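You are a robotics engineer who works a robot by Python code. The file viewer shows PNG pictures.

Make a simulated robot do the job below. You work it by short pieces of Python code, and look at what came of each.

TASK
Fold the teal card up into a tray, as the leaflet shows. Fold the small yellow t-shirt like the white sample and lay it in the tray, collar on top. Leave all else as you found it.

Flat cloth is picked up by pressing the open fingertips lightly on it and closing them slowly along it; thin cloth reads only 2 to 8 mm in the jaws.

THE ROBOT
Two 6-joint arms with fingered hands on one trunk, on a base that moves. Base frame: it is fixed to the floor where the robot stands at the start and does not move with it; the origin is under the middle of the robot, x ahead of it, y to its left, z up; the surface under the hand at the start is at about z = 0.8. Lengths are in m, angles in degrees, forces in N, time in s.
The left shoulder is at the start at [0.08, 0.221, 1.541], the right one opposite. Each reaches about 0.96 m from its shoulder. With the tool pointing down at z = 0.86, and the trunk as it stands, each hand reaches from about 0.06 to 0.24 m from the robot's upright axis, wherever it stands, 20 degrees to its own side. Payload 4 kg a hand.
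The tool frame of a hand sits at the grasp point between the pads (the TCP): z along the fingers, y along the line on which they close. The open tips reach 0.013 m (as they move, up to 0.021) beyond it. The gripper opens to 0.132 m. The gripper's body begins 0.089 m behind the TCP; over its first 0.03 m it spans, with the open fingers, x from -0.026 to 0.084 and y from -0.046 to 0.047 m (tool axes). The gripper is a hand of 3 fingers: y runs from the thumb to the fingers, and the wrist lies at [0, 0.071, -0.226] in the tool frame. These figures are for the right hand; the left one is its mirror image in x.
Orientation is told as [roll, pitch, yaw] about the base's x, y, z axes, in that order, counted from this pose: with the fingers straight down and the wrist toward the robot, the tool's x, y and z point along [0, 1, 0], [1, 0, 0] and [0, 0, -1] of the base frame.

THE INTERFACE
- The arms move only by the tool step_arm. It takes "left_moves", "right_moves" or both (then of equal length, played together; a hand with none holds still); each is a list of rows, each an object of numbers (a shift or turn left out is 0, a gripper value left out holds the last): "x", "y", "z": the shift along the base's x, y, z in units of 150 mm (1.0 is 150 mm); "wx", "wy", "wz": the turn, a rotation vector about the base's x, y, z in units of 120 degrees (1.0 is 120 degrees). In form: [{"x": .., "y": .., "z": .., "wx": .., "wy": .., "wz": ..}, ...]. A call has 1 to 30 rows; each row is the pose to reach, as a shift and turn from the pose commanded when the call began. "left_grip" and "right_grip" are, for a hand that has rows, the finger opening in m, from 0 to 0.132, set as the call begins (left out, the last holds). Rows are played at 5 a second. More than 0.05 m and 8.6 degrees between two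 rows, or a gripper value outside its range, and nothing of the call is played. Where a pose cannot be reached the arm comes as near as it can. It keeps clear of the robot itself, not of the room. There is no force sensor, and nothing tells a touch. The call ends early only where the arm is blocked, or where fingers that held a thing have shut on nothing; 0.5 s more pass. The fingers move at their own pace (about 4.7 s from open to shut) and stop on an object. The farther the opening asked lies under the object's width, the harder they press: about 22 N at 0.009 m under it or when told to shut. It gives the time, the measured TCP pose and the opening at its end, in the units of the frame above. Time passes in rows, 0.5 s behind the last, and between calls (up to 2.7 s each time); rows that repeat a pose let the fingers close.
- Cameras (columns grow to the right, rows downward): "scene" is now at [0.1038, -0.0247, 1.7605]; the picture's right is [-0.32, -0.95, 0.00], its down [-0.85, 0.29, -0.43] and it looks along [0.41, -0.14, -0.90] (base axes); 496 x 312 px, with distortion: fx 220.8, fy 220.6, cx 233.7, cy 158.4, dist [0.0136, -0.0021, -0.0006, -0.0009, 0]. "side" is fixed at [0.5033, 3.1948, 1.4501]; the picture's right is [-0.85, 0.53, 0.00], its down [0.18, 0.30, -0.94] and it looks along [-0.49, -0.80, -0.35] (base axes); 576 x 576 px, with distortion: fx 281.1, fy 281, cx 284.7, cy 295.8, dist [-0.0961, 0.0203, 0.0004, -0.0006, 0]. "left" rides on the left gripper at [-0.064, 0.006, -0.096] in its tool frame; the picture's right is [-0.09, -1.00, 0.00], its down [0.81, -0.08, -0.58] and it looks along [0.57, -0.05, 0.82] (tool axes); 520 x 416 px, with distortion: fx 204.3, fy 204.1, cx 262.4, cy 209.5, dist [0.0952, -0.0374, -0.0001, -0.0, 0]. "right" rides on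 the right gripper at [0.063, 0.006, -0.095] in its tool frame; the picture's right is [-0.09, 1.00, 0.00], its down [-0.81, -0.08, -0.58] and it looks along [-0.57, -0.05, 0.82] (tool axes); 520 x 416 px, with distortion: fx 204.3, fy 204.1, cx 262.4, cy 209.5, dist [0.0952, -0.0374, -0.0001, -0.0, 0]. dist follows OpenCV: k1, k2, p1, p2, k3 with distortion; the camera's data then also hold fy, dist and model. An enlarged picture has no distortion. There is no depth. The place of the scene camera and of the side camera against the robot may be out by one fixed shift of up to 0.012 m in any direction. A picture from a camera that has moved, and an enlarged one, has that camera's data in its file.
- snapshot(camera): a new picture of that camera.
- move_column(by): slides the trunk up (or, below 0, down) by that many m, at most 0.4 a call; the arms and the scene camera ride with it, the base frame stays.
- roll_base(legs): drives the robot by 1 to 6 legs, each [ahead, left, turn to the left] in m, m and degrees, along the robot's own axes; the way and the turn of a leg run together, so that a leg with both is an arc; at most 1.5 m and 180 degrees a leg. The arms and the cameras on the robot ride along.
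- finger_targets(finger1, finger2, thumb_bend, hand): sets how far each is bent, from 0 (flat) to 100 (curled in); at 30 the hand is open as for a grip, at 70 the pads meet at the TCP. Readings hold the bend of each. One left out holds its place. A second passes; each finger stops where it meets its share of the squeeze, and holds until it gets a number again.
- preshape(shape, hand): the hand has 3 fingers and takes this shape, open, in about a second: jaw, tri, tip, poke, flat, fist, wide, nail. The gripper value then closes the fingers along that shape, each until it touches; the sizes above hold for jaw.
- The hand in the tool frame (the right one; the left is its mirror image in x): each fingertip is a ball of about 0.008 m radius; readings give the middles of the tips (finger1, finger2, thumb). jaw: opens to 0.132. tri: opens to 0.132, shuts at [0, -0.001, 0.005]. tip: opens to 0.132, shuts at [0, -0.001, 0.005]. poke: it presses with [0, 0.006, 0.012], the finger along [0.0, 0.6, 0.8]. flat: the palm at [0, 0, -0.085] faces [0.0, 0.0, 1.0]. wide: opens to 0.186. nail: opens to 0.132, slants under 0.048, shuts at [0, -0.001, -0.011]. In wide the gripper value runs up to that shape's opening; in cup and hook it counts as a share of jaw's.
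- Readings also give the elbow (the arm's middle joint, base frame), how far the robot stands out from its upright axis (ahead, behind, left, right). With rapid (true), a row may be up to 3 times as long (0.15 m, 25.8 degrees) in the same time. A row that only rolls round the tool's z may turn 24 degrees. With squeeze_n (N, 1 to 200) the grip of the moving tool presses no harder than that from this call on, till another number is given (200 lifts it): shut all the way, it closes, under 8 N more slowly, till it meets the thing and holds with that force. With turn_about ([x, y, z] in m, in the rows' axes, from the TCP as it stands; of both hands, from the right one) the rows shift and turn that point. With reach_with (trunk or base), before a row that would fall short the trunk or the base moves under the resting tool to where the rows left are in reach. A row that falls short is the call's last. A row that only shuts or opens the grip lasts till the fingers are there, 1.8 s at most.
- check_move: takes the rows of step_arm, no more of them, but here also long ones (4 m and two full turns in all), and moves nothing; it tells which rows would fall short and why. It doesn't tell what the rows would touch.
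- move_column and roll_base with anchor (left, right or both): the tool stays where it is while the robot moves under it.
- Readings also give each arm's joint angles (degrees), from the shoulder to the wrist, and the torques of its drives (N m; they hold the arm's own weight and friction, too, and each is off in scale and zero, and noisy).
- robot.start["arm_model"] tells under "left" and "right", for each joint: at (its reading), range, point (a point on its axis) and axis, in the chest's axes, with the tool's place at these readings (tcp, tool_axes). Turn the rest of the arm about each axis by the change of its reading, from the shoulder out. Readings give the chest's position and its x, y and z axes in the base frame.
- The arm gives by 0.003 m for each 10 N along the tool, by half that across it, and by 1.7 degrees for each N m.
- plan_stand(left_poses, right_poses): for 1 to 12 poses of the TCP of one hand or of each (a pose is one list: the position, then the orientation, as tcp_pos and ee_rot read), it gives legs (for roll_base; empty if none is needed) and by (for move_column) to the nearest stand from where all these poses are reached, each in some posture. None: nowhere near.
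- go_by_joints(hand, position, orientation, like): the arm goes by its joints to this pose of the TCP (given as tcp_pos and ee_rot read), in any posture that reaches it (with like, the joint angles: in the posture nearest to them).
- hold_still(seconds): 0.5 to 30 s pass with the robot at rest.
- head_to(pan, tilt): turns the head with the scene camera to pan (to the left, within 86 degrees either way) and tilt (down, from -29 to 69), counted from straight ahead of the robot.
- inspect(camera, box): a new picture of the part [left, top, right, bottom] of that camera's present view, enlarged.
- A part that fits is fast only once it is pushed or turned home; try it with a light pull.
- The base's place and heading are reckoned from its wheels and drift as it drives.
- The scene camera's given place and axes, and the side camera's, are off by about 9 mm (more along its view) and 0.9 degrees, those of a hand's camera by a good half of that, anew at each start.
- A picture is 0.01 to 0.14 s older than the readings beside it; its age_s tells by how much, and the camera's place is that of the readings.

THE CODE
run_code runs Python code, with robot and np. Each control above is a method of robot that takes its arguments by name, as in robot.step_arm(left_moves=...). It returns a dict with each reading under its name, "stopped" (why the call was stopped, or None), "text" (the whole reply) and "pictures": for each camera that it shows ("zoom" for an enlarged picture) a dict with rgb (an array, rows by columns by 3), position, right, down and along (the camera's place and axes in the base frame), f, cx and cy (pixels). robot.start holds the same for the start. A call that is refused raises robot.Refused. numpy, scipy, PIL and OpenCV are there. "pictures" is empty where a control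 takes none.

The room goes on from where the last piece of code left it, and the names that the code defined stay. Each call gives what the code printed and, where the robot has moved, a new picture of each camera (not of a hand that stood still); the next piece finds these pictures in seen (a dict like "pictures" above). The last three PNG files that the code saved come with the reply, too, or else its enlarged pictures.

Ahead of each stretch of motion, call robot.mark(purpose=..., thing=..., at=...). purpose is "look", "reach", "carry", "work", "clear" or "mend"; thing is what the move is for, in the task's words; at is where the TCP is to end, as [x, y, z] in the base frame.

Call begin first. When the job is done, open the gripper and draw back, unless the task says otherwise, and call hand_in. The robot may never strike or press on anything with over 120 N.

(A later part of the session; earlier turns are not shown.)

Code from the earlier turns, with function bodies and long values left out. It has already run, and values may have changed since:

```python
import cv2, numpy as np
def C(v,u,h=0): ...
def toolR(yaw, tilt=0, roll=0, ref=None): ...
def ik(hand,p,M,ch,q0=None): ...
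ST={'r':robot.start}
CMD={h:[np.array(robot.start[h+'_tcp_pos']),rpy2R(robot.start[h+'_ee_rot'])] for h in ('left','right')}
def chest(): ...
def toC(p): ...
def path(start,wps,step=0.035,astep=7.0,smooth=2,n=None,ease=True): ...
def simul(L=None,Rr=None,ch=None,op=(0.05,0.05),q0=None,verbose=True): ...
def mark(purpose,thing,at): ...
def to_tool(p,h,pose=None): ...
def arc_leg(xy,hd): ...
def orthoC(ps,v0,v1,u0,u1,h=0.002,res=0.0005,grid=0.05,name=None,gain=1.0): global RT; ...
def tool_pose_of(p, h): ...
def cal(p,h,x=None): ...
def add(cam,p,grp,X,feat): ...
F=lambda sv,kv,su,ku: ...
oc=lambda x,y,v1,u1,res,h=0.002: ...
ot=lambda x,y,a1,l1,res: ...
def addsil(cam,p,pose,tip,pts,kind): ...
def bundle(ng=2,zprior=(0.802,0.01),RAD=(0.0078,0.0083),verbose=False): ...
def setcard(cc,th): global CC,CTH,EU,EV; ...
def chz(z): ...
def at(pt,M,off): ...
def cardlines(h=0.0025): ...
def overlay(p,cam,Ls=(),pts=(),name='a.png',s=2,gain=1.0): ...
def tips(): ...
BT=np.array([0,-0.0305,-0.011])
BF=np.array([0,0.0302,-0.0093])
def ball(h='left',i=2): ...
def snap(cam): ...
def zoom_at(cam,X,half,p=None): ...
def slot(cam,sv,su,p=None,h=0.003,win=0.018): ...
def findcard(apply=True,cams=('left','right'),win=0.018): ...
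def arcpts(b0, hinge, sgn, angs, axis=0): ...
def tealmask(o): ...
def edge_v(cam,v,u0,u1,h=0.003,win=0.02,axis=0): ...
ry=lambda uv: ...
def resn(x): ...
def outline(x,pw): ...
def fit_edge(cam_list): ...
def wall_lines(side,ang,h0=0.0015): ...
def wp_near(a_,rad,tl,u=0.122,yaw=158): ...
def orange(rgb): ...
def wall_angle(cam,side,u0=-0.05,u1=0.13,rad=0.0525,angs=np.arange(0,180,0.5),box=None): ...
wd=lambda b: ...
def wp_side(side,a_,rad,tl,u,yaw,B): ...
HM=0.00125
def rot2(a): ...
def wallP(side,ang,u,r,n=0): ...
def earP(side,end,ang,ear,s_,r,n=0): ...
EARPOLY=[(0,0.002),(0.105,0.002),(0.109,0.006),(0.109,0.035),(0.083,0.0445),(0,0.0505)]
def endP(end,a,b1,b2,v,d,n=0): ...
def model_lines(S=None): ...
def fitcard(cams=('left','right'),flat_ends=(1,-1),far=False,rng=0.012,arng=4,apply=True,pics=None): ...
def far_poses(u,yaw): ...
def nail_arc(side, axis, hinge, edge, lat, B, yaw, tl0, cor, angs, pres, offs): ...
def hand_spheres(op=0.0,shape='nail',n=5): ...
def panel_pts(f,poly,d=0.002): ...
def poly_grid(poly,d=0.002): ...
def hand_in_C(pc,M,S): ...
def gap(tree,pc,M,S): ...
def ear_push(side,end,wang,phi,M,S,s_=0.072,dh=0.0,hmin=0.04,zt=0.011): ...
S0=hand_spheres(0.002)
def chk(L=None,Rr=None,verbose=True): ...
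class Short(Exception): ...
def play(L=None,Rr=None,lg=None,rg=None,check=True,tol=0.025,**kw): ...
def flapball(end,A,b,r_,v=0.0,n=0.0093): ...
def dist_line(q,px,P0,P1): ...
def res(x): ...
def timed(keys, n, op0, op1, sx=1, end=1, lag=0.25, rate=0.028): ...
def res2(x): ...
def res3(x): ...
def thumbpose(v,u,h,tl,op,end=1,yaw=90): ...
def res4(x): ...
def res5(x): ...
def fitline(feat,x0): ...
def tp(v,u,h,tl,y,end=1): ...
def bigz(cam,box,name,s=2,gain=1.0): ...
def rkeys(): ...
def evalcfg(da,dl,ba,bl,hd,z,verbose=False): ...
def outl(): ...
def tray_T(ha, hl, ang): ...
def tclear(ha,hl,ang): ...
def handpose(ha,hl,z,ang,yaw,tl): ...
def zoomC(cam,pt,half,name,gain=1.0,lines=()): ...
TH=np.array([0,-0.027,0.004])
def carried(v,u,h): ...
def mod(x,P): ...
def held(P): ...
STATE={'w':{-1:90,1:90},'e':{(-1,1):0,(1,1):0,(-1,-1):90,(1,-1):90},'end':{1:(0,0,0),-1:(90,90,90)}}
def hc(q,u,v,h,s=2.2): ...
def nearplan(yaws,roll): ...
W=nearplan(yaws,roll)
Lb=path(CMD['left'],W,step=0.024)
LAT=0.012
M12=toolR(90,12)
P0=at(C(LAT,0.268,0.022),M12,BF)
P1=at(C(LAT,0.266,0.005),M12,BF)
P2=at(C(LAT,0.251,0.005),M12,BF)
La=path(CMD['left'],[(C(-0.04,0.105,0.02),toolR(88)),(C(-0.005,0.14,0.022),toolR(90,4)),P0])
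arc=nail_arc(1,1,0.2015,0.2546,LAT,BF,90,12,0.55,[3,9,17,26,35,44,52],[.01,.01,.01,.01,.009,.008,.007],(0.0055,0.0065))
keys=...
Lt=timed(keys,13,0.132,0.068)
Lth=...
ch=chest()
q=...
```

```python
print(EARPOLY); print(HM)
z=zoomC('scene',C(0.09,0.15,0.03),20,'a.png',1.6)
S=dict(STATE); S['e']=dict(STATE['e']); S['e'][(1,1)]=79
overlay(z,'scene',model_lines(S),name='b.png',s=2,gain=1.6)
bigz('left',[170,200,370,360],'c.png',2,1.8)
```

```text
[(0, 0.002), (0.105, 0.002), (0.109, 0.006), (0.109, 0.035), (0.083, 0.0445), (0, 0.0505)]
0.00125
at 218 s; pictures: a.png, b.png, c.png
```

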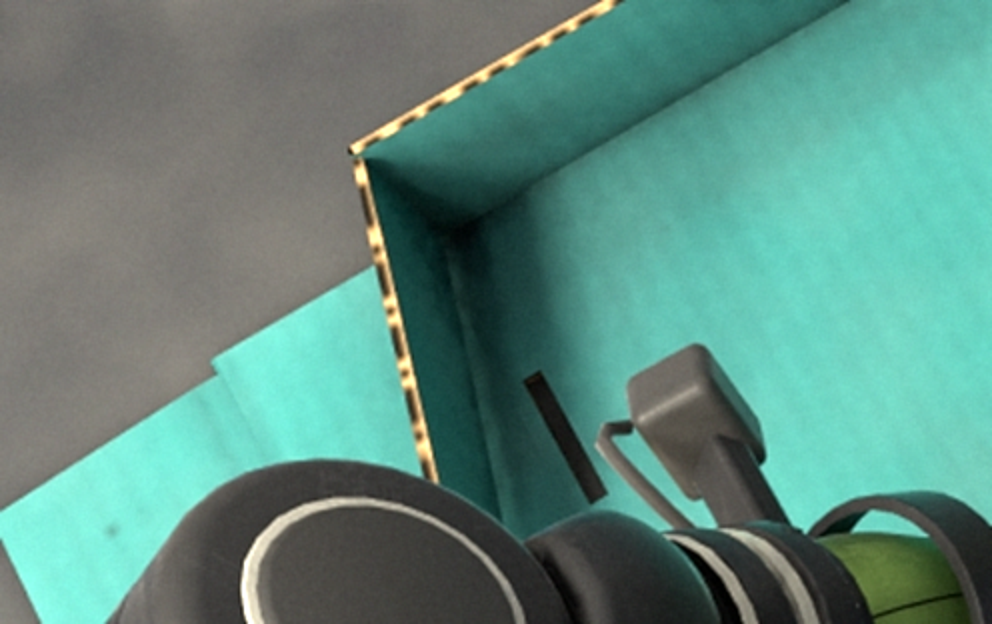

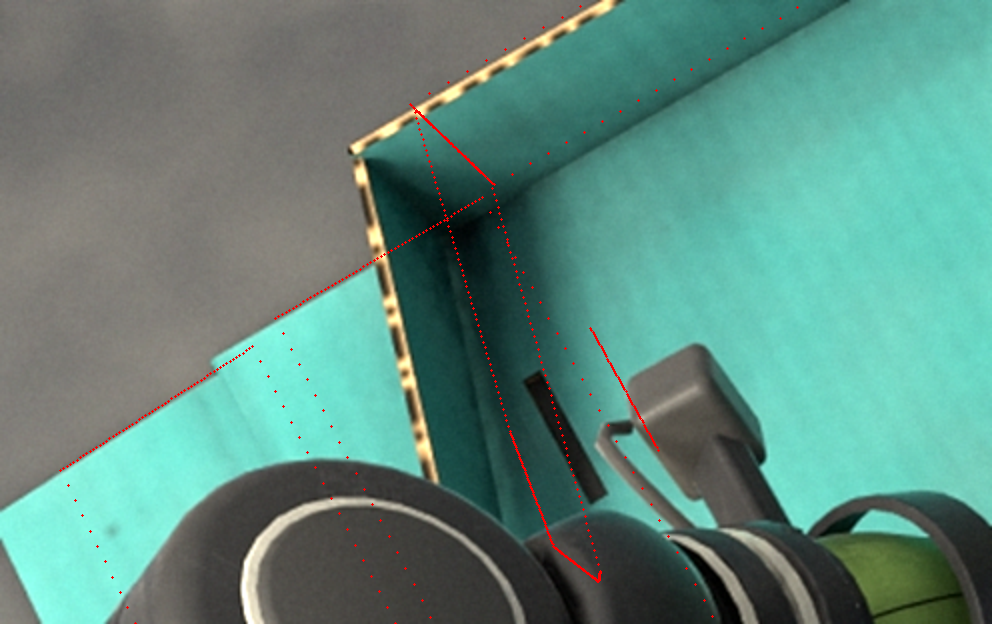

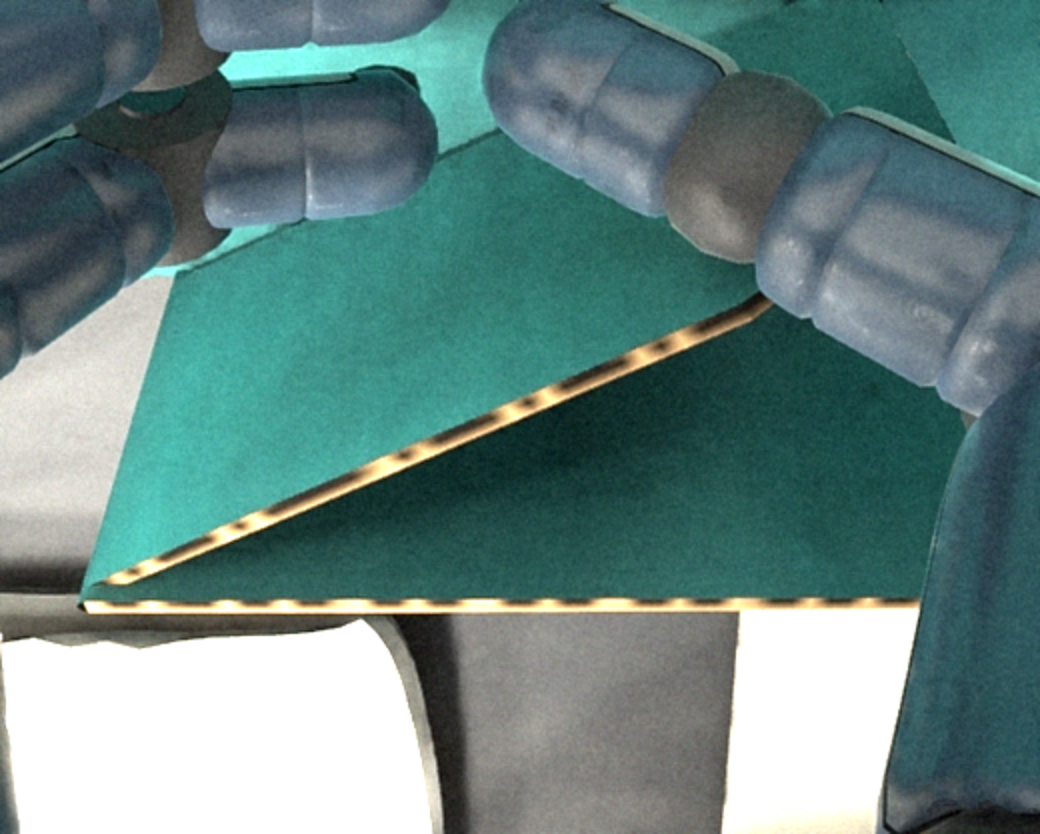

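```python
ql=cal(snap('left'),'left')
a_=hc(ql,385,624,0.0515,2); b_=hc(ql,625,515,0.046,2); print(a_,b_,180-np.degrees(np.arctan2(b_[0]-a_[0],a_[1]-b_[1])))
for yw in (76,80,85):
    for phi in (147,160,168,173):
        p,n=ear_push(-1,1,89.5,phi,toolR(yw),S0,hmin=0.029,s_=0.06); print(yw,phi,p.round(4))
print(np.round(S0,3))
```

```text
[-0.138   0.1362  0.0515] [-0.0958  0.0665  0.046 ] 148.80710981032263
76 147 [-0.0809  0.1068  0.018 ]
76 160 [-0.0947  0.093   0.018 ]
76 168 [-0.1057  0.0865  0.018 ]
76 173 [-0.1126  0.0836  0.018 ]
80 147 [-0.0826  0.1057  0.018 ]
80 160 [-0.0966  0.0923  0.018 ]
80 168 [-0.1067  0.0863  0.018 ]
80 173 [-0.1136  0.0834  0.018 ]
85 147 [-0.0834  0.1052  0.018 ]
85 160 [-0.0985  0.0916  0.018 ]
85 168 [-0.1087  0.0859  0.018 ]
85 173 [-0.1136  0.0834  0.018 ]
[[ 0.012  0.009 -0.01   0.008]
 [ 0.012  0.014 -0.013  0.008]
 [ 0.012  0.019 -0.016  0.009]
 [ 0.012  0.024 -0.019  0.009]
 [ 0.012  0.028 -0.022  0.01 ]
 [ 0.012  0.028 -0.022  0.01 ]
 [ 0.012  0.032 -0.029  0.01 ]
 [ 0.012  0.035 -0.037  0.011]
 [ 0.012  0.039 -0.045  0.011]
 [ 0.012  0.042 -0.053  0.012]
 [ 0.012  0.042 -0.053  0.012]
 [ 0.012  0.04  -0.062  0.012]
 [ 0.012  0.038 -0.072  0.012]
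 [ 0.012  0.036 -0.081  0.012]
 [ 0.012  0.034 -0.09   0.012]
 [-0.012  0.009 -0.01   0.008]
 [-0.012  0.014 -0.013  0.008]
 [-0.012  0.019 -0.016  0.009]
 [-0.012  0.024 -0.019  0.009]
 [-0.012  0.028 -0.022  0.01 ]
 [-0.012  0.028 -0.022  0.01 ]
 [-0.012  0.032 -0.029  0.01 ]
 [-0.012  0.035 -0.037  0.011]
 [-0.012  0.039 -0.045  0.011]
 [-0.012  0.042 -0.053  0.012]
 [-0.012  0.042 -0.053  0.012]
 [-0.012  0.04  -0.062  0.012]
 [-0.012  0.038 -0.072  0.012]
 [-0.012  0.036 -0.081  0.012]
 [-0.012  0.034 -0.09   0.012]
 [ 0.    -0.01  -0.012  0.009]
 [ 0.    -0.013 -0.016  0.009]
 [ 0.    -0.016 -0.02   0.01 ]
 [ 0.    -0.02  -0.024  0.01 ]
 [ 0.    -0.023 -0.028  0.01 ]
 [ 0.    -0.023 -0.028  0.01 ]
 [ 0.    -0.028 -0.035  0.011]
 [ 0.    -0.033 -0.042  0.012]
 [ 0.    -0.039 -0.049  0.012]
 [ 0.    -0.044 -0.056  0.012]
 [ 0.    -0.044 -0.056  0.012]
 [ 0.    -0.042 -0.064  0.012]
 [ 0.    -0.04  -0.073  0.012]
 [ 0.    -0.038 -0.081  0.012]
 [ 0.    -0.036 -0.09   0.012]]
at 218 s; pictures: none, as the robot has not moved
```

```python
Lp=path(CMD['left'],[(C(-0.110,0.090,0.018),toolR(79))],step=0.012,ease=False)
mark('work','teal card: near-left ear',Lp[-1][0])
r=play(Lp)
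ql=cal(snap('left'),'left'); overlay(snap('left'),'left',[],name='a.png',s=2,gain=1.4)
La=path(CMD['left'],[(C(-0.06,0.085,0.026),toolR(84)),(C(-0.01,0.115,0.056),toolR(92)),(C(0.035,0.19,0.062),toolR(100)),(C(0.06,0.212,0.045),toolR(105)),(C(0.066,0.208,0.018),toolR(105))])
simul(La,None,op=(0.01,0.132)); print([toC(p).round(3).tolist() for p,M in La])
for phi,yw in ((80,105),(90,105),(120,103),(147,101)):
    print(phi,ear_push(1,1,89.5,phi,toolR(yw),S0,hmin=0.029)[0].round(3))
```

```text
left C [-0.1094  0.0897  0.019 ] err mm [ 0.6 -0.3  1. ] rot err 0.2 open 0.0042 bend [74.0, 74.0, 56.0] q [-1.2, -12.0, 0.0, 84.2, 41.9, -72.3, 83.1]
right C [-0.026  -0.0514  0.0141] err mm [ 2.  -0.4  9.1] rot err 0.3 open 0.1318 bend [30.0, 30.0, 25.0] q [-24.1, 25.4, 0.0, 35.8, 40.6, -74.7, 59.9]
stopped None chest z 1.5602 t 218.9
n 9 bad [] {'l-leaf': (0.122, 'fore2', 0), 'l-board': (0.132, 'cam', 8), 'arms': (0.007, 't/t', 1)} maxjump {'left': 7} end q {'left': array([ 21.,  10.,  60.,  43., -68.,  84.]), 'right': array([-24.,  25.,  36.,  41., -75.,  60.])}
[[-0.089, 0.088, 0.021], [-0.063, 0.089, 0.028], [-0.037, 0.099, 0.04], [-0.012, 0.119, 0.052], [0.008, 0.145, 0.058], [0.026, 0.174, 0.06], [0.045, 0.198, 0.056], [0.06, 0.21, 0.039], [0.066, 0.208, 0.018]]
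80 [0.074 0.189 0.018]
90 [0.067 0.178 0.018]
120 [0.058 0.136 0.018]
147 [0.077 0.095 0.018]
at 219 s; pictures: scene, left, side, a.png
```

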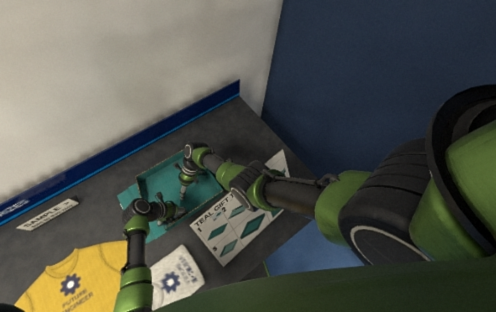

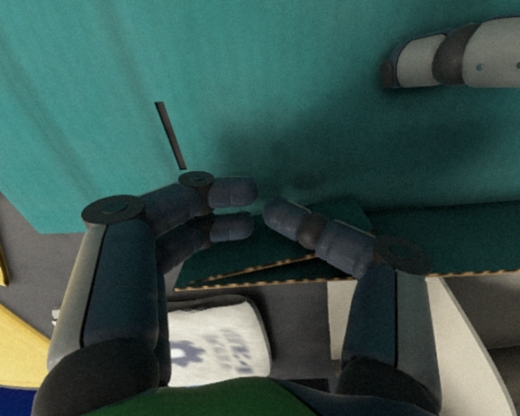

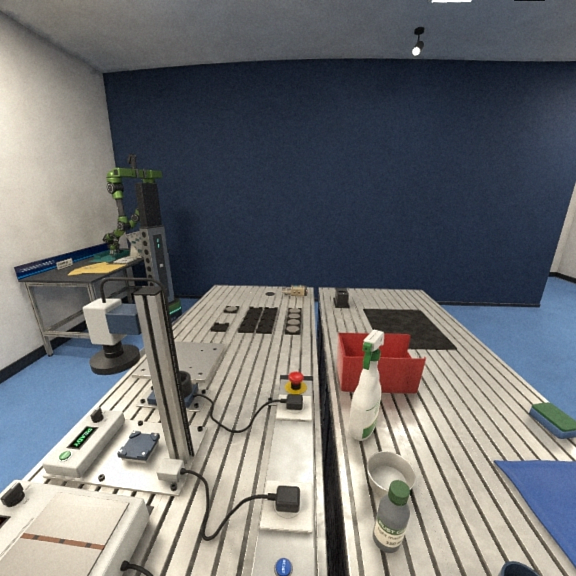

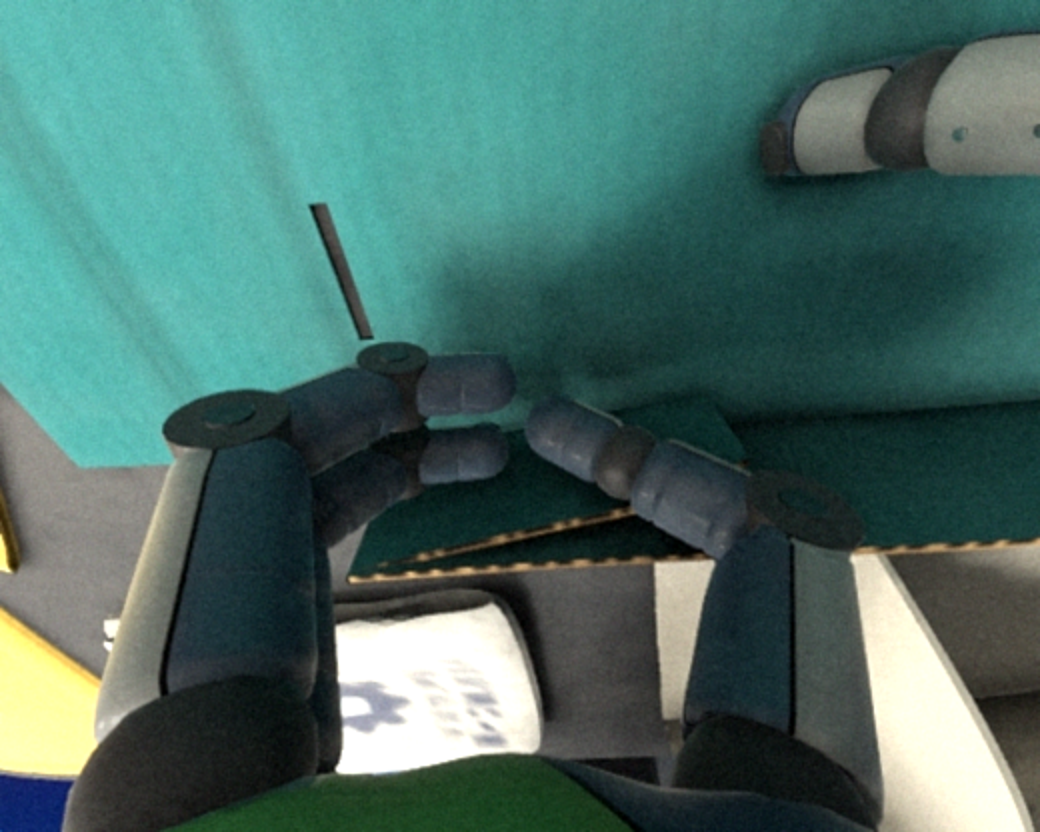

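```python
a_=hc(ql,385,565,0.0515,2); b_=hc(ql,625,512,0.046,2); print(a_,b_,180-np.degrees(np.arctan2(b_[0]-a_[0],a_[1]-b_[1])))
La=path(CMD['left'],[(C(-0.065,0.098,0.026),toolR(84)),(C(-0.015,0.125,0.056),toolR(92)),(C(0.035,0.195,0.062),toolR(100)),(C(0.06,0.214,0.045),toolR(105)),(C(0.066,0.206,0.018),toolR(105))])
mark('reach','teal card: far-left ear',La[-1][0])
r=play(La)
S=dict(STATE); S['e']=dict(STATE['e']); S['e'][(1,1)]=79; S['e'][(-1,1)]=88
overlay(snap('left'),'left',model_lines(S),name='a.png',s=2,gain=1.3)
zoomC('scene',C(-0.03,0.15,0.03),35,'c.png',1.4)
```

```text
[-0.1366  0.1303  0.0515] [-0.1287  0.0649  0.046 ] 173.1123212409435
left C [0.067  0.2052 0.0186] err mm [ 1.  -0.8  0.6] rot err 0.1 open 0.0042 bend [74.0, 74.0, 56.0] q [20.9, 9.3, 0.0, 60.9, 42.8, -68.3, 84.5]
right C [-0.0259 -0.0513  0.014 ] err mm [ 2.2 -0.3  9. ] rot err 0.3 open 0.1318 bend [30.0, 30.0, 25.0] q [-24.0, 25.5, 0.0, 35.7, 40.6, -74.9, 59.9]
stopped None chest z 1.5602 t 221.4
at 221 s; pictures: scene, left, side, a.png, c.png
```

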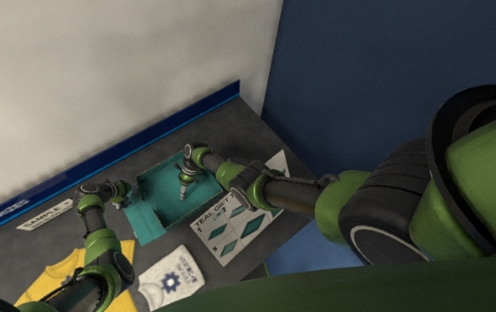

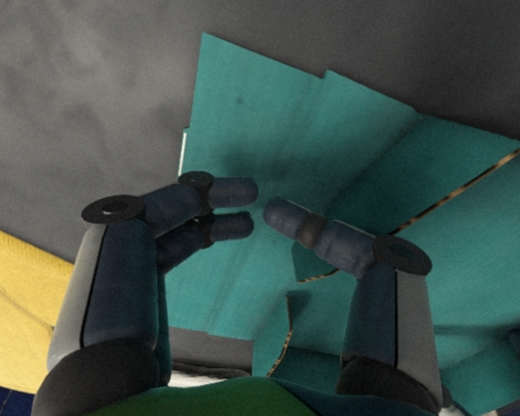

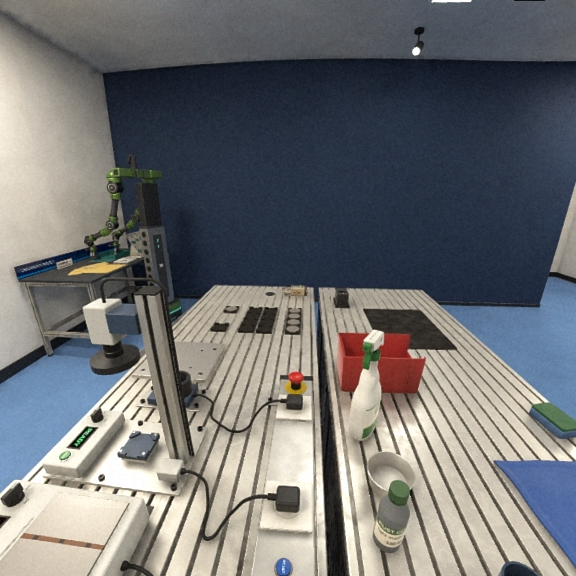

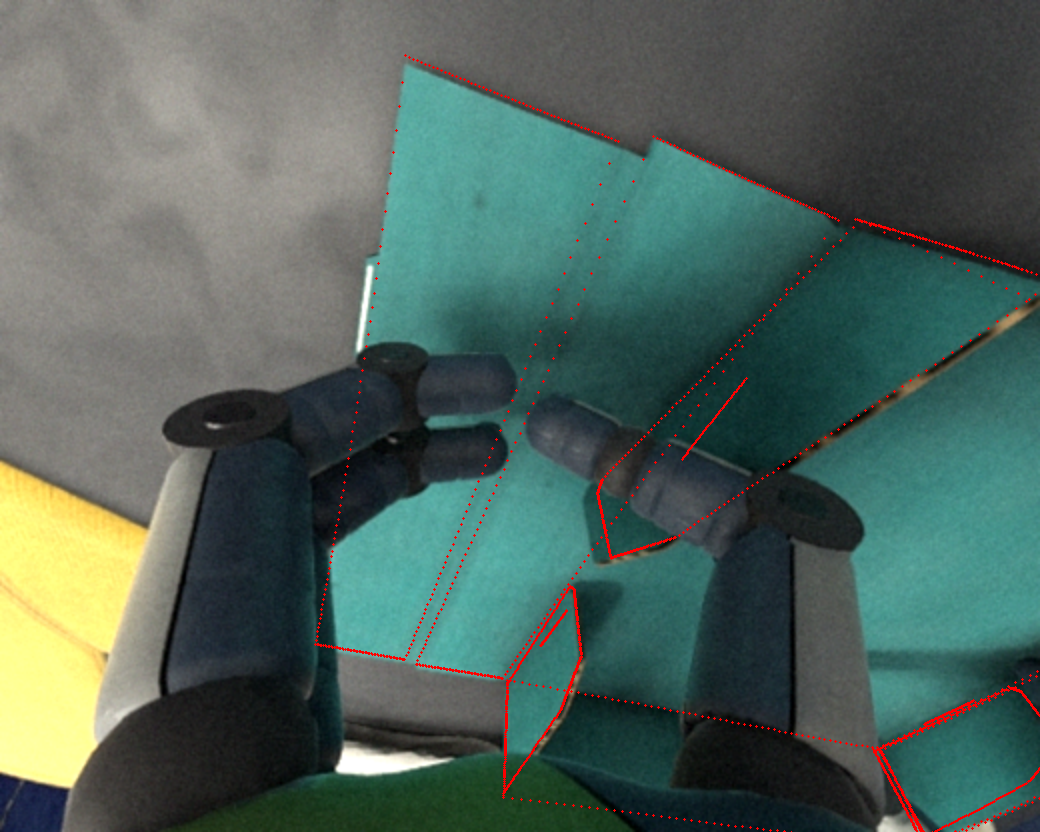

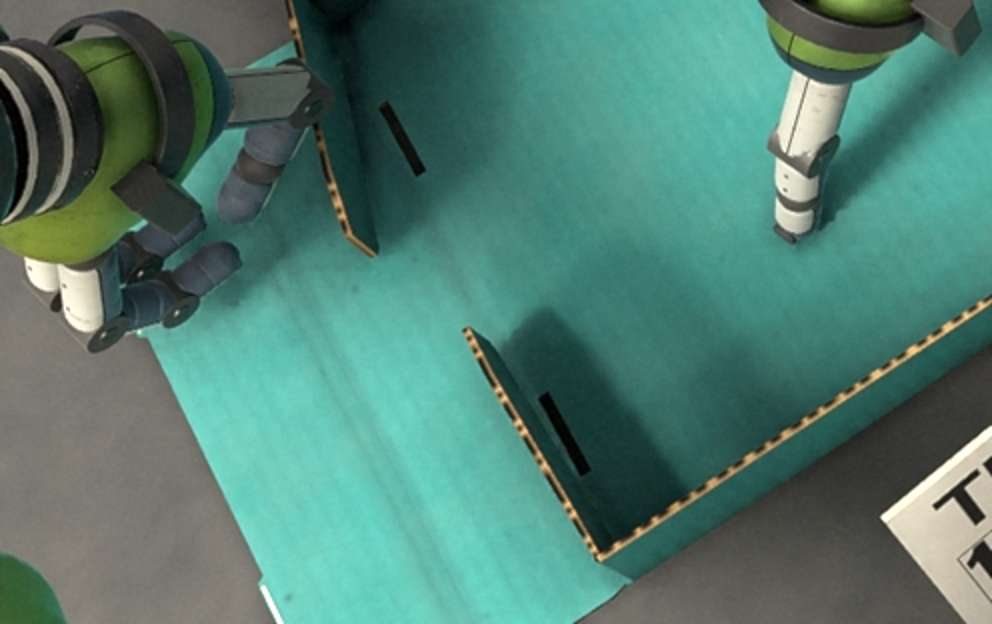

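```python
Wf=[(C(0.064,0.175,0.018),toolR(105)),(C(0.058,0.136,0.018),toolR(103)),(C(0.077,0.099,0.018),toolR(101)),(C(0.111,0.090,0.018),toolR(101))]
Lf=path(CMD['left'],Wf,step=0.024); simul(Lf,None,op=(0.01,0.132)); print([toC(p).round(3).tolist() for p,M in Lf])
mark('work','teal card: far-left ear',Lf[-1][0])
r=play(Lf)
ql=cal(snap('left'),'left'); overlay(snap('left'),'left',[],name='a.png',s=2,gain=1.4)
```

```text
n 8 bad [] {'l-leaf': (0.15, 'elb', 4), 'l-board': (0.088, 'cam', 7), 'arms': (0.073, 'wrist/cam', 5)} maxjump {'left': 5} end q {'left': array([  6.,  21.,  43.,  45., -57.,  88.]), 'right': array([-24.,  26.,  36.,  41., -75.,  60.])}
[[0.065, 0.192, 0.018], [0.064, 0.175, 0.018], [0.061, 0.156, 0.018], [0.061, 0.134, 0.018], [0.069, 0.115, 0.018], [0.082, 0.1, 0.018], [0.098, 0.093, 0.018], [0.111, 0.09, 0.018]]
left C [0.1102 0.0894 0.0183] err mm [-0.8 -0.6  0.3] rot err 0.2 open 0.0029 bend [74.0, 74.0, 58.0] q [5.9, 20.4, 0.0, 44.8, 44.8, -57.8, 88.9]
right C [-0.0251 -0.0516  0.0141] err mm [ 2.9 -0.6  9.1] rot err 0.4 open 0.1318 bend [30.0, 30.0, 21.0] q [-24.0, 25.5, 0.0, 35.6, 40.7, -74.7, 59.9]
stopped None chest z 1.5602 t 223.7
at 224 s; pictures: scene, left, side, a.png
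```

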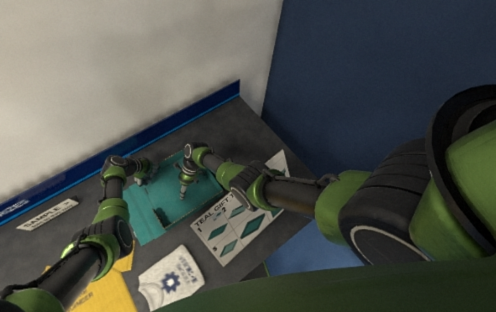

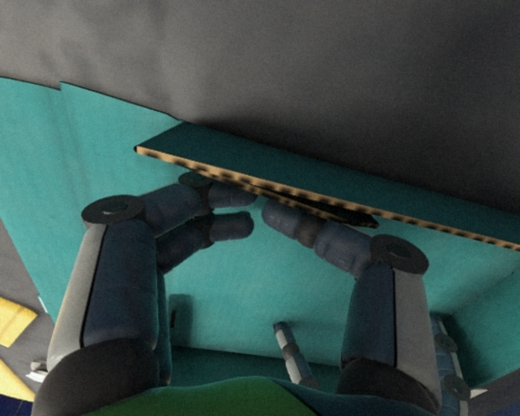

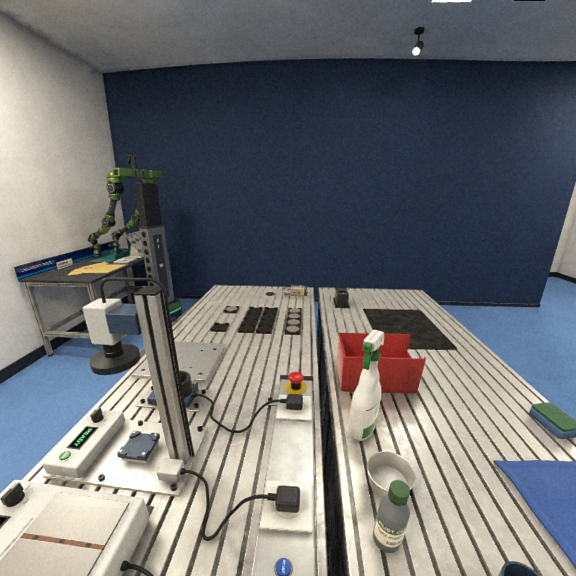

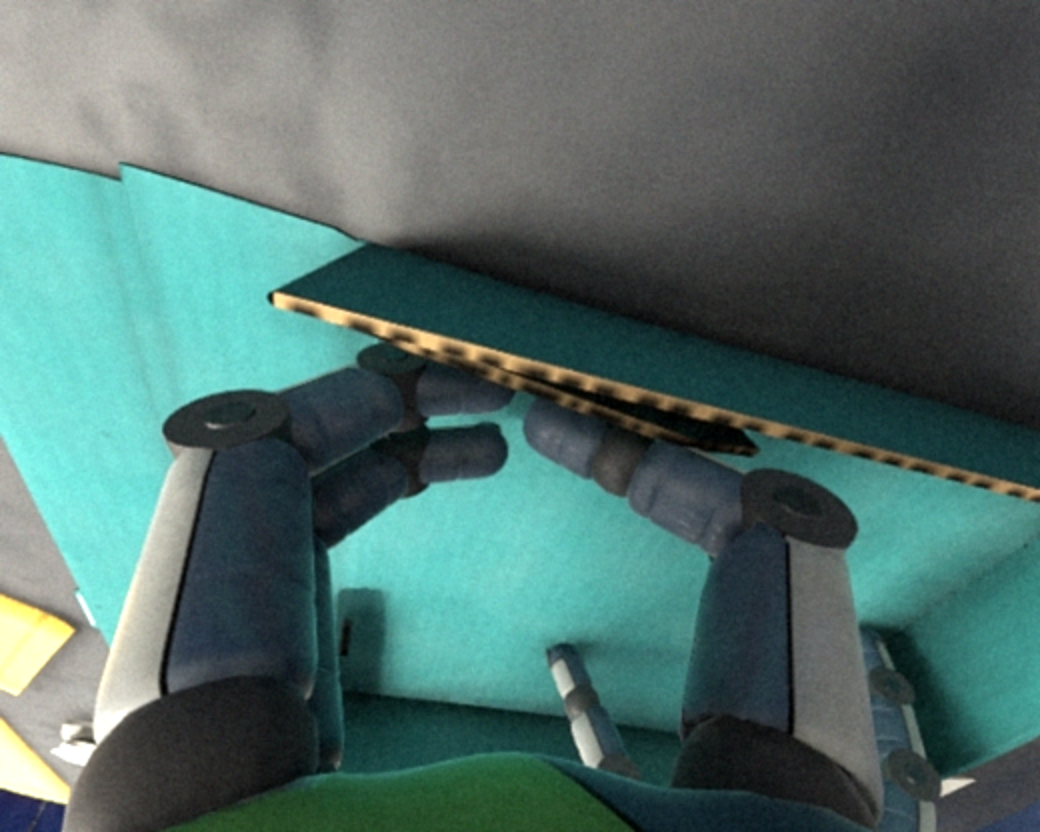

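```python
La=path(CMD['left'],[(C(0.065,0.098,0.028),toolR(97)),(C(0.02,0.125,0.06),toolR(92,3)),(C(0.012,0.215,0.062),toolR(90,10)),P0],step=0.03)
simul(La,None,op=(0.044,0.132)); print([toC(p).round(3).tolist() for p,M in La])
mark('reach','teal card: left end flap',La[-1][0])
r=play(La,lg=0.044)
S=dict(STATE); S['e']=dict(STATE['e']); S['e'][(1,1)]=88; S['e'][(-1,1)]=88; STATE=S
overlay(snap('left'),'left',model_lines(S),name='a.png',s=2,gain=1.3)
zoomC('scene',C(0.0,0.12,0.03),45,'c.png',1.4)
print(tips())
```

```text
n 10 bad [] {'l-leaf': (0.145, 'elb', 2), 'l-board': (0.105, 'cam', 0), 'arms': (0.06, 't/cam', 2)} maxjump {'left': 8} end q {'left': array([ 33.,   8.,  59.,  49., -88.,  62.]), 'right': array([-24.,  26.,  36.,  41., -75.,  60.])}
[[0.094, 0.093, 0.022], [0.075, 0.097, 0.027], [0.054, 0.105, 0.037], [0.034, 0.118, 0.05], [0.021, 0.14, 0.058], [0.016, 0.168, 0.061], [0.014, 0.194, 0.06], [0.012, 0.216, 0.051], [0.012, 0.229, 0.035], [0.012, 0.237, 0.019]]
left C [0.0125 0.2362 0.0194] err mm [ 0.5 -0.3  0.2] rot err 0.1 open 0.0438 bend [61.0, 61.0, 48.0] q [33.1, 7.2, 0.0, 60.0, 48.9, -88.4, 62.1]
right C [-0.0252 -0.0512  0.0138] err mm [ 2.9 -0.1  8.8] rot err 0.5 open 0.1315 bend [30.0, 30.0, 30.0] q [-24.1, 25.4, 0.0, 35.7, 40.6, -74.6, 60.0]
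stopped None chest z 1.5602 t 226.4
tips L [[-0.012, 0.03, -0.0111], [0.0124, 0.0297, -0.0104], [0.0005, -0.0306, -0.0119]] R [[0.0119, 0.0739, 0.0058], [-0.0122, 0.0747, 0.0047], [-0.0001, -0.0748, 0.0036]]
tq [0.61, 10.01, 0.0, 6.18, 0.82, -0.11, -0.15] [1.13, 6.49, -0.28, 0.43, -0.78, 1.51, -0.55]
None
at 226 s; pictures: scene, left, side, a.png, c.png
```

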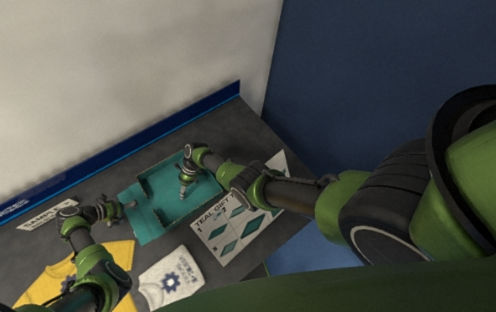

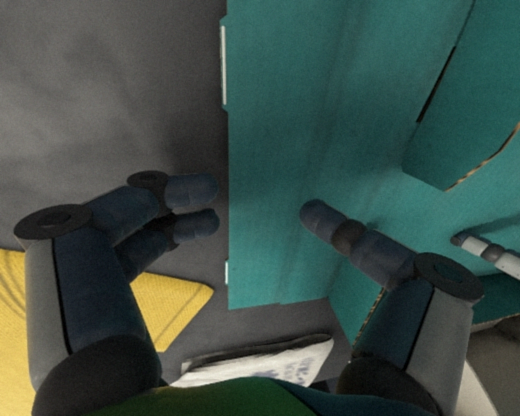

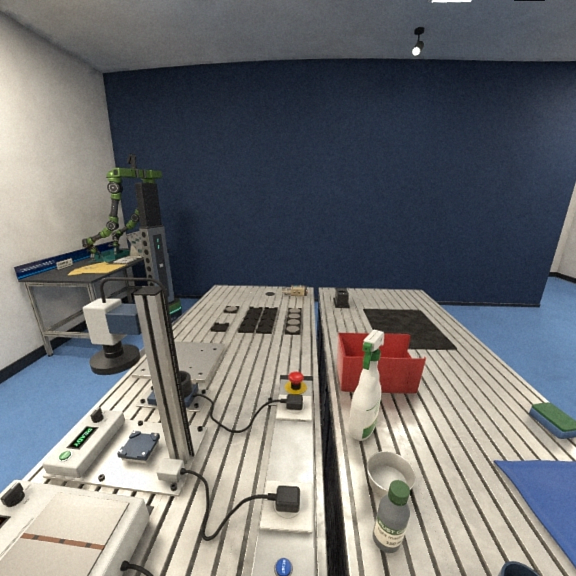

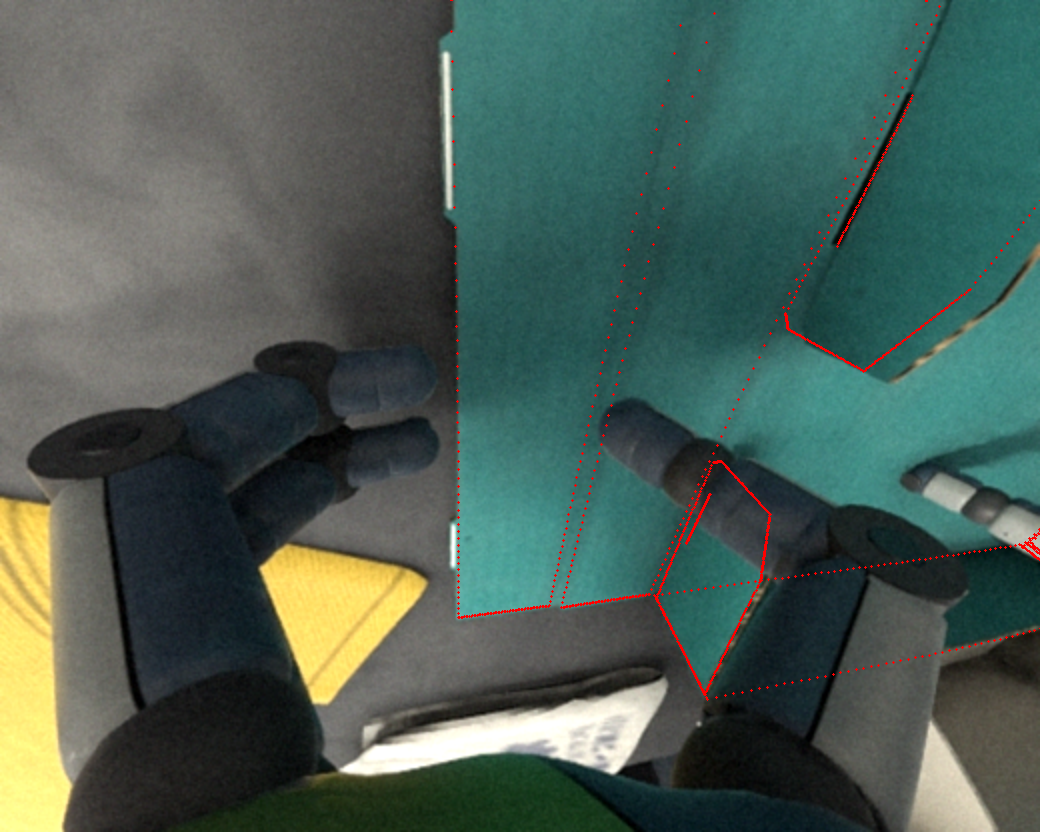

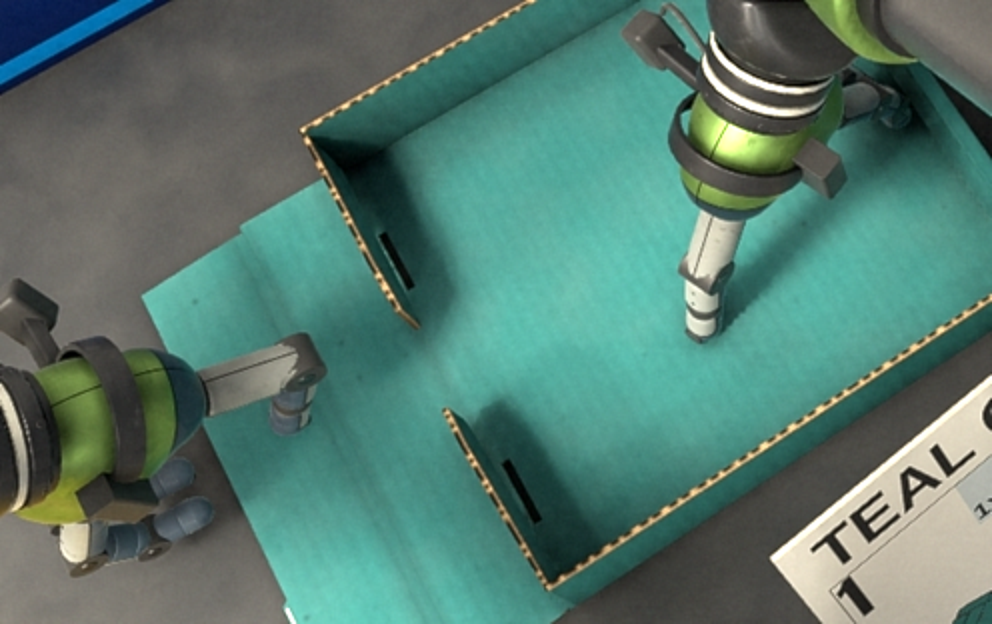

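```python
BF=np.array([0,0.030,-0.0103])
P1=at(C(LAT,0.266,0.005),M12,BF); P2=at(C(LAT,0.251,0.005),M12,BF)
arc=nail_arc(1,1,0.2015,0.2546,LAT,BF,90,12,0.55,[3,9,17,26,35,44,52],[.01,.01,.01,.01,.009,.008,.007],(0.0055,0.0065))
L=[at(C(LAT,0.267,0.011),M12,BF),P1,at(C(LAT,0.259,0.005),M12,BF),P2]+arc
mark('work','teal card: left end flap',L[-1][0])
r=play(L)
overlay(snap('left'),'left',model_lines(),name='a.png',s=2,gain=1.3)
zoomC('scene',C(0.0,0.15,0.03),45,'c.png',1.4)
tips()
```

```text
left C [0.0129 0.2041 0.0297] err mm [ 0.9 -0.   0.3] rot err 0.1 open 0.0435 bend [61.0, 61.0, 48.0] q [11.1, 1.5, 0.0, 74.3, 24.0, -75.1, 88.9]
right C [-0.0245 -0.053   0.0138] err mm [ 3.6 -1.9  8.8] rot err 0.6 open 0.1306 bend [30.0, 30.0, 31.0] q [-24.0, 25.7, 0.0, 35.4, 40.3, -74.6, 60.1]
stopped None chest z 1.5602 t 230.2
tips L [[-0.0115, 0.0283, -0.0108], [0.0124, 0.0297, -0.0104], [0.0005, -0.0306, -0.0119]] R [[0.0117, 0.0729, 0.0048], [-0.0122, 0.0747, 0.0047], [-0.0001, -0.0748, 0.0036]]
tq [0.73, 9.17, 0.88, 6.85, 0.53, 0.13, -0.16] [-0.67, 5.9, -0.28, -0.73, -0.17, 1.12, -0.68]
at 230 s; pictures: scene, left, side, a.png, c.png
```

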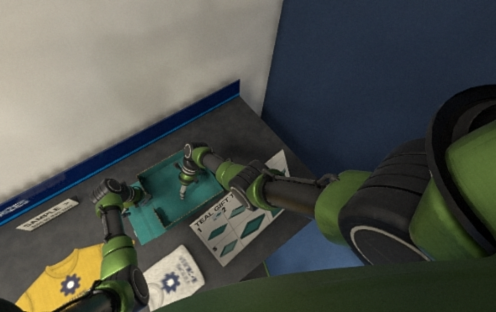

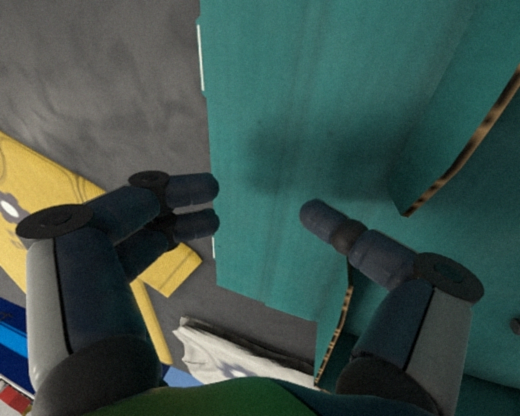

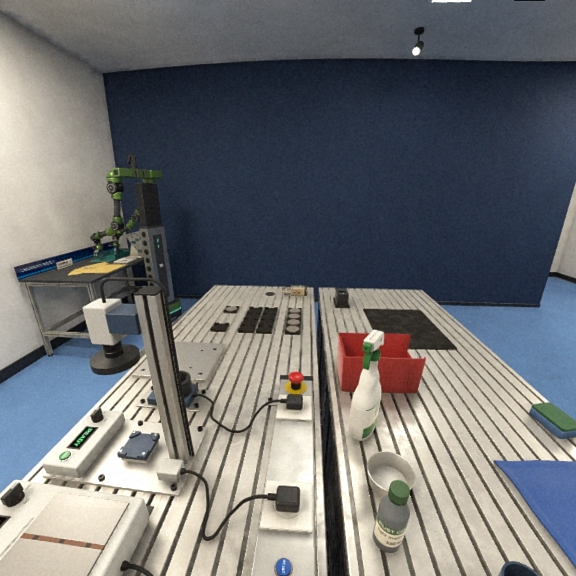

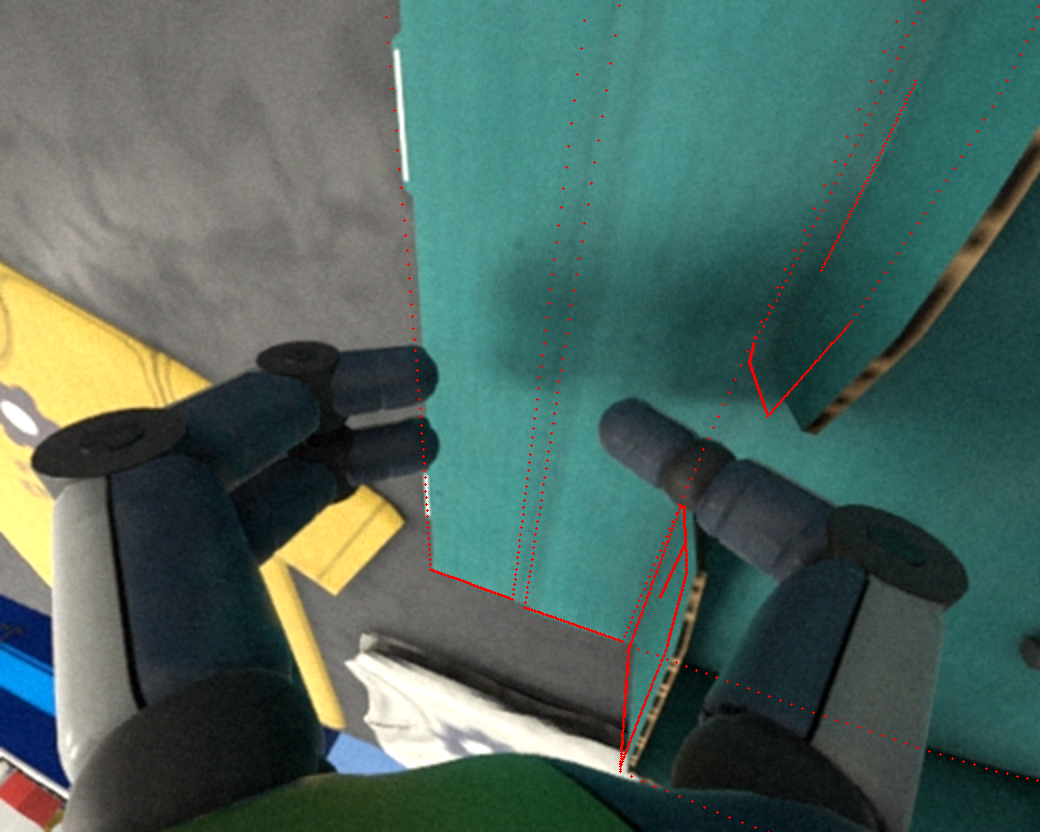

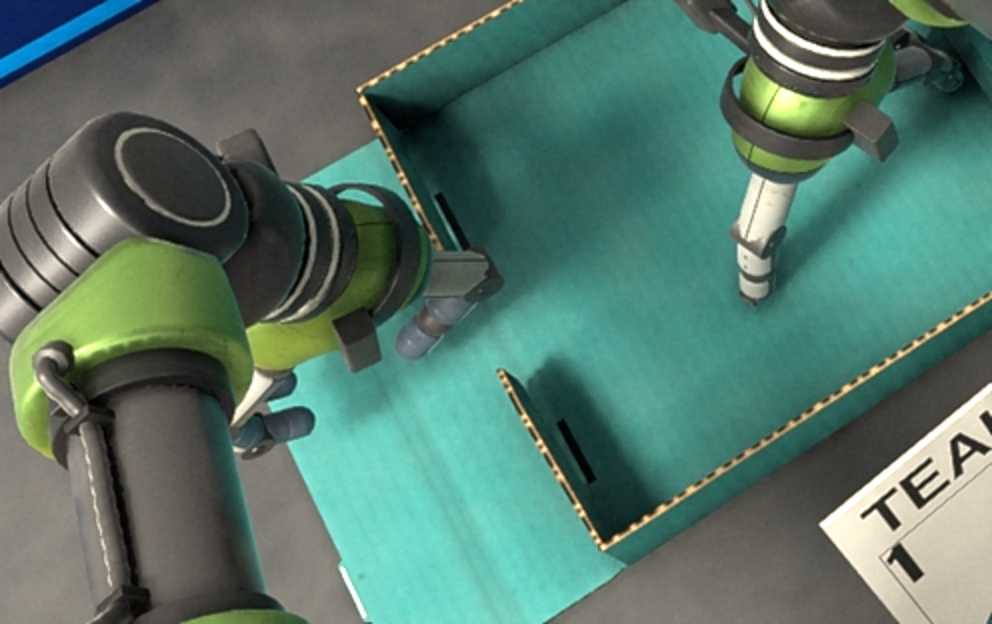

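```python
ql=cal(snap('left'),'left')
print('edge',[hc(ql,*x,0.0025,2) for x in ((400,5),(401,28),(411,200),(420,335),(431,571))])
print('tab',hc(ql,394,36,0.0025,2),hc(ql,404,190,0.0025,2))
print('near side',hc(ql,515,600,0.0025,2),hc(ql,622,641,0.0025,2))
qr=cal(snap('right'),'right')
overlay(snap('right'),'right',model_lines(),name='b.png',s=2,gain=1.3)
bigz('left',[150,0,330,144],'a.png',2,1.4)
bigz('left',[170,220,350,364],'c.png',2,1.4)
```

```text
edge [array([0.0975, 0.2499, 0.0025]), array([0.0936, 0.2501, 0.0025]), array([0.0571, 0.251 , 0.0025]), array([0.014 , 0.2515, 0.0025]), array([-0.1299,  0.2538,  0.0025])]
tab [0.092  0.2522 0.0025] [0.0594 0.2531 0.0025]
near side [-0.1311  0.2038  0.0025] [-0.1345  0.1452  0.0025]
at 230 s; pictures: b.png, a.png, c.png
```

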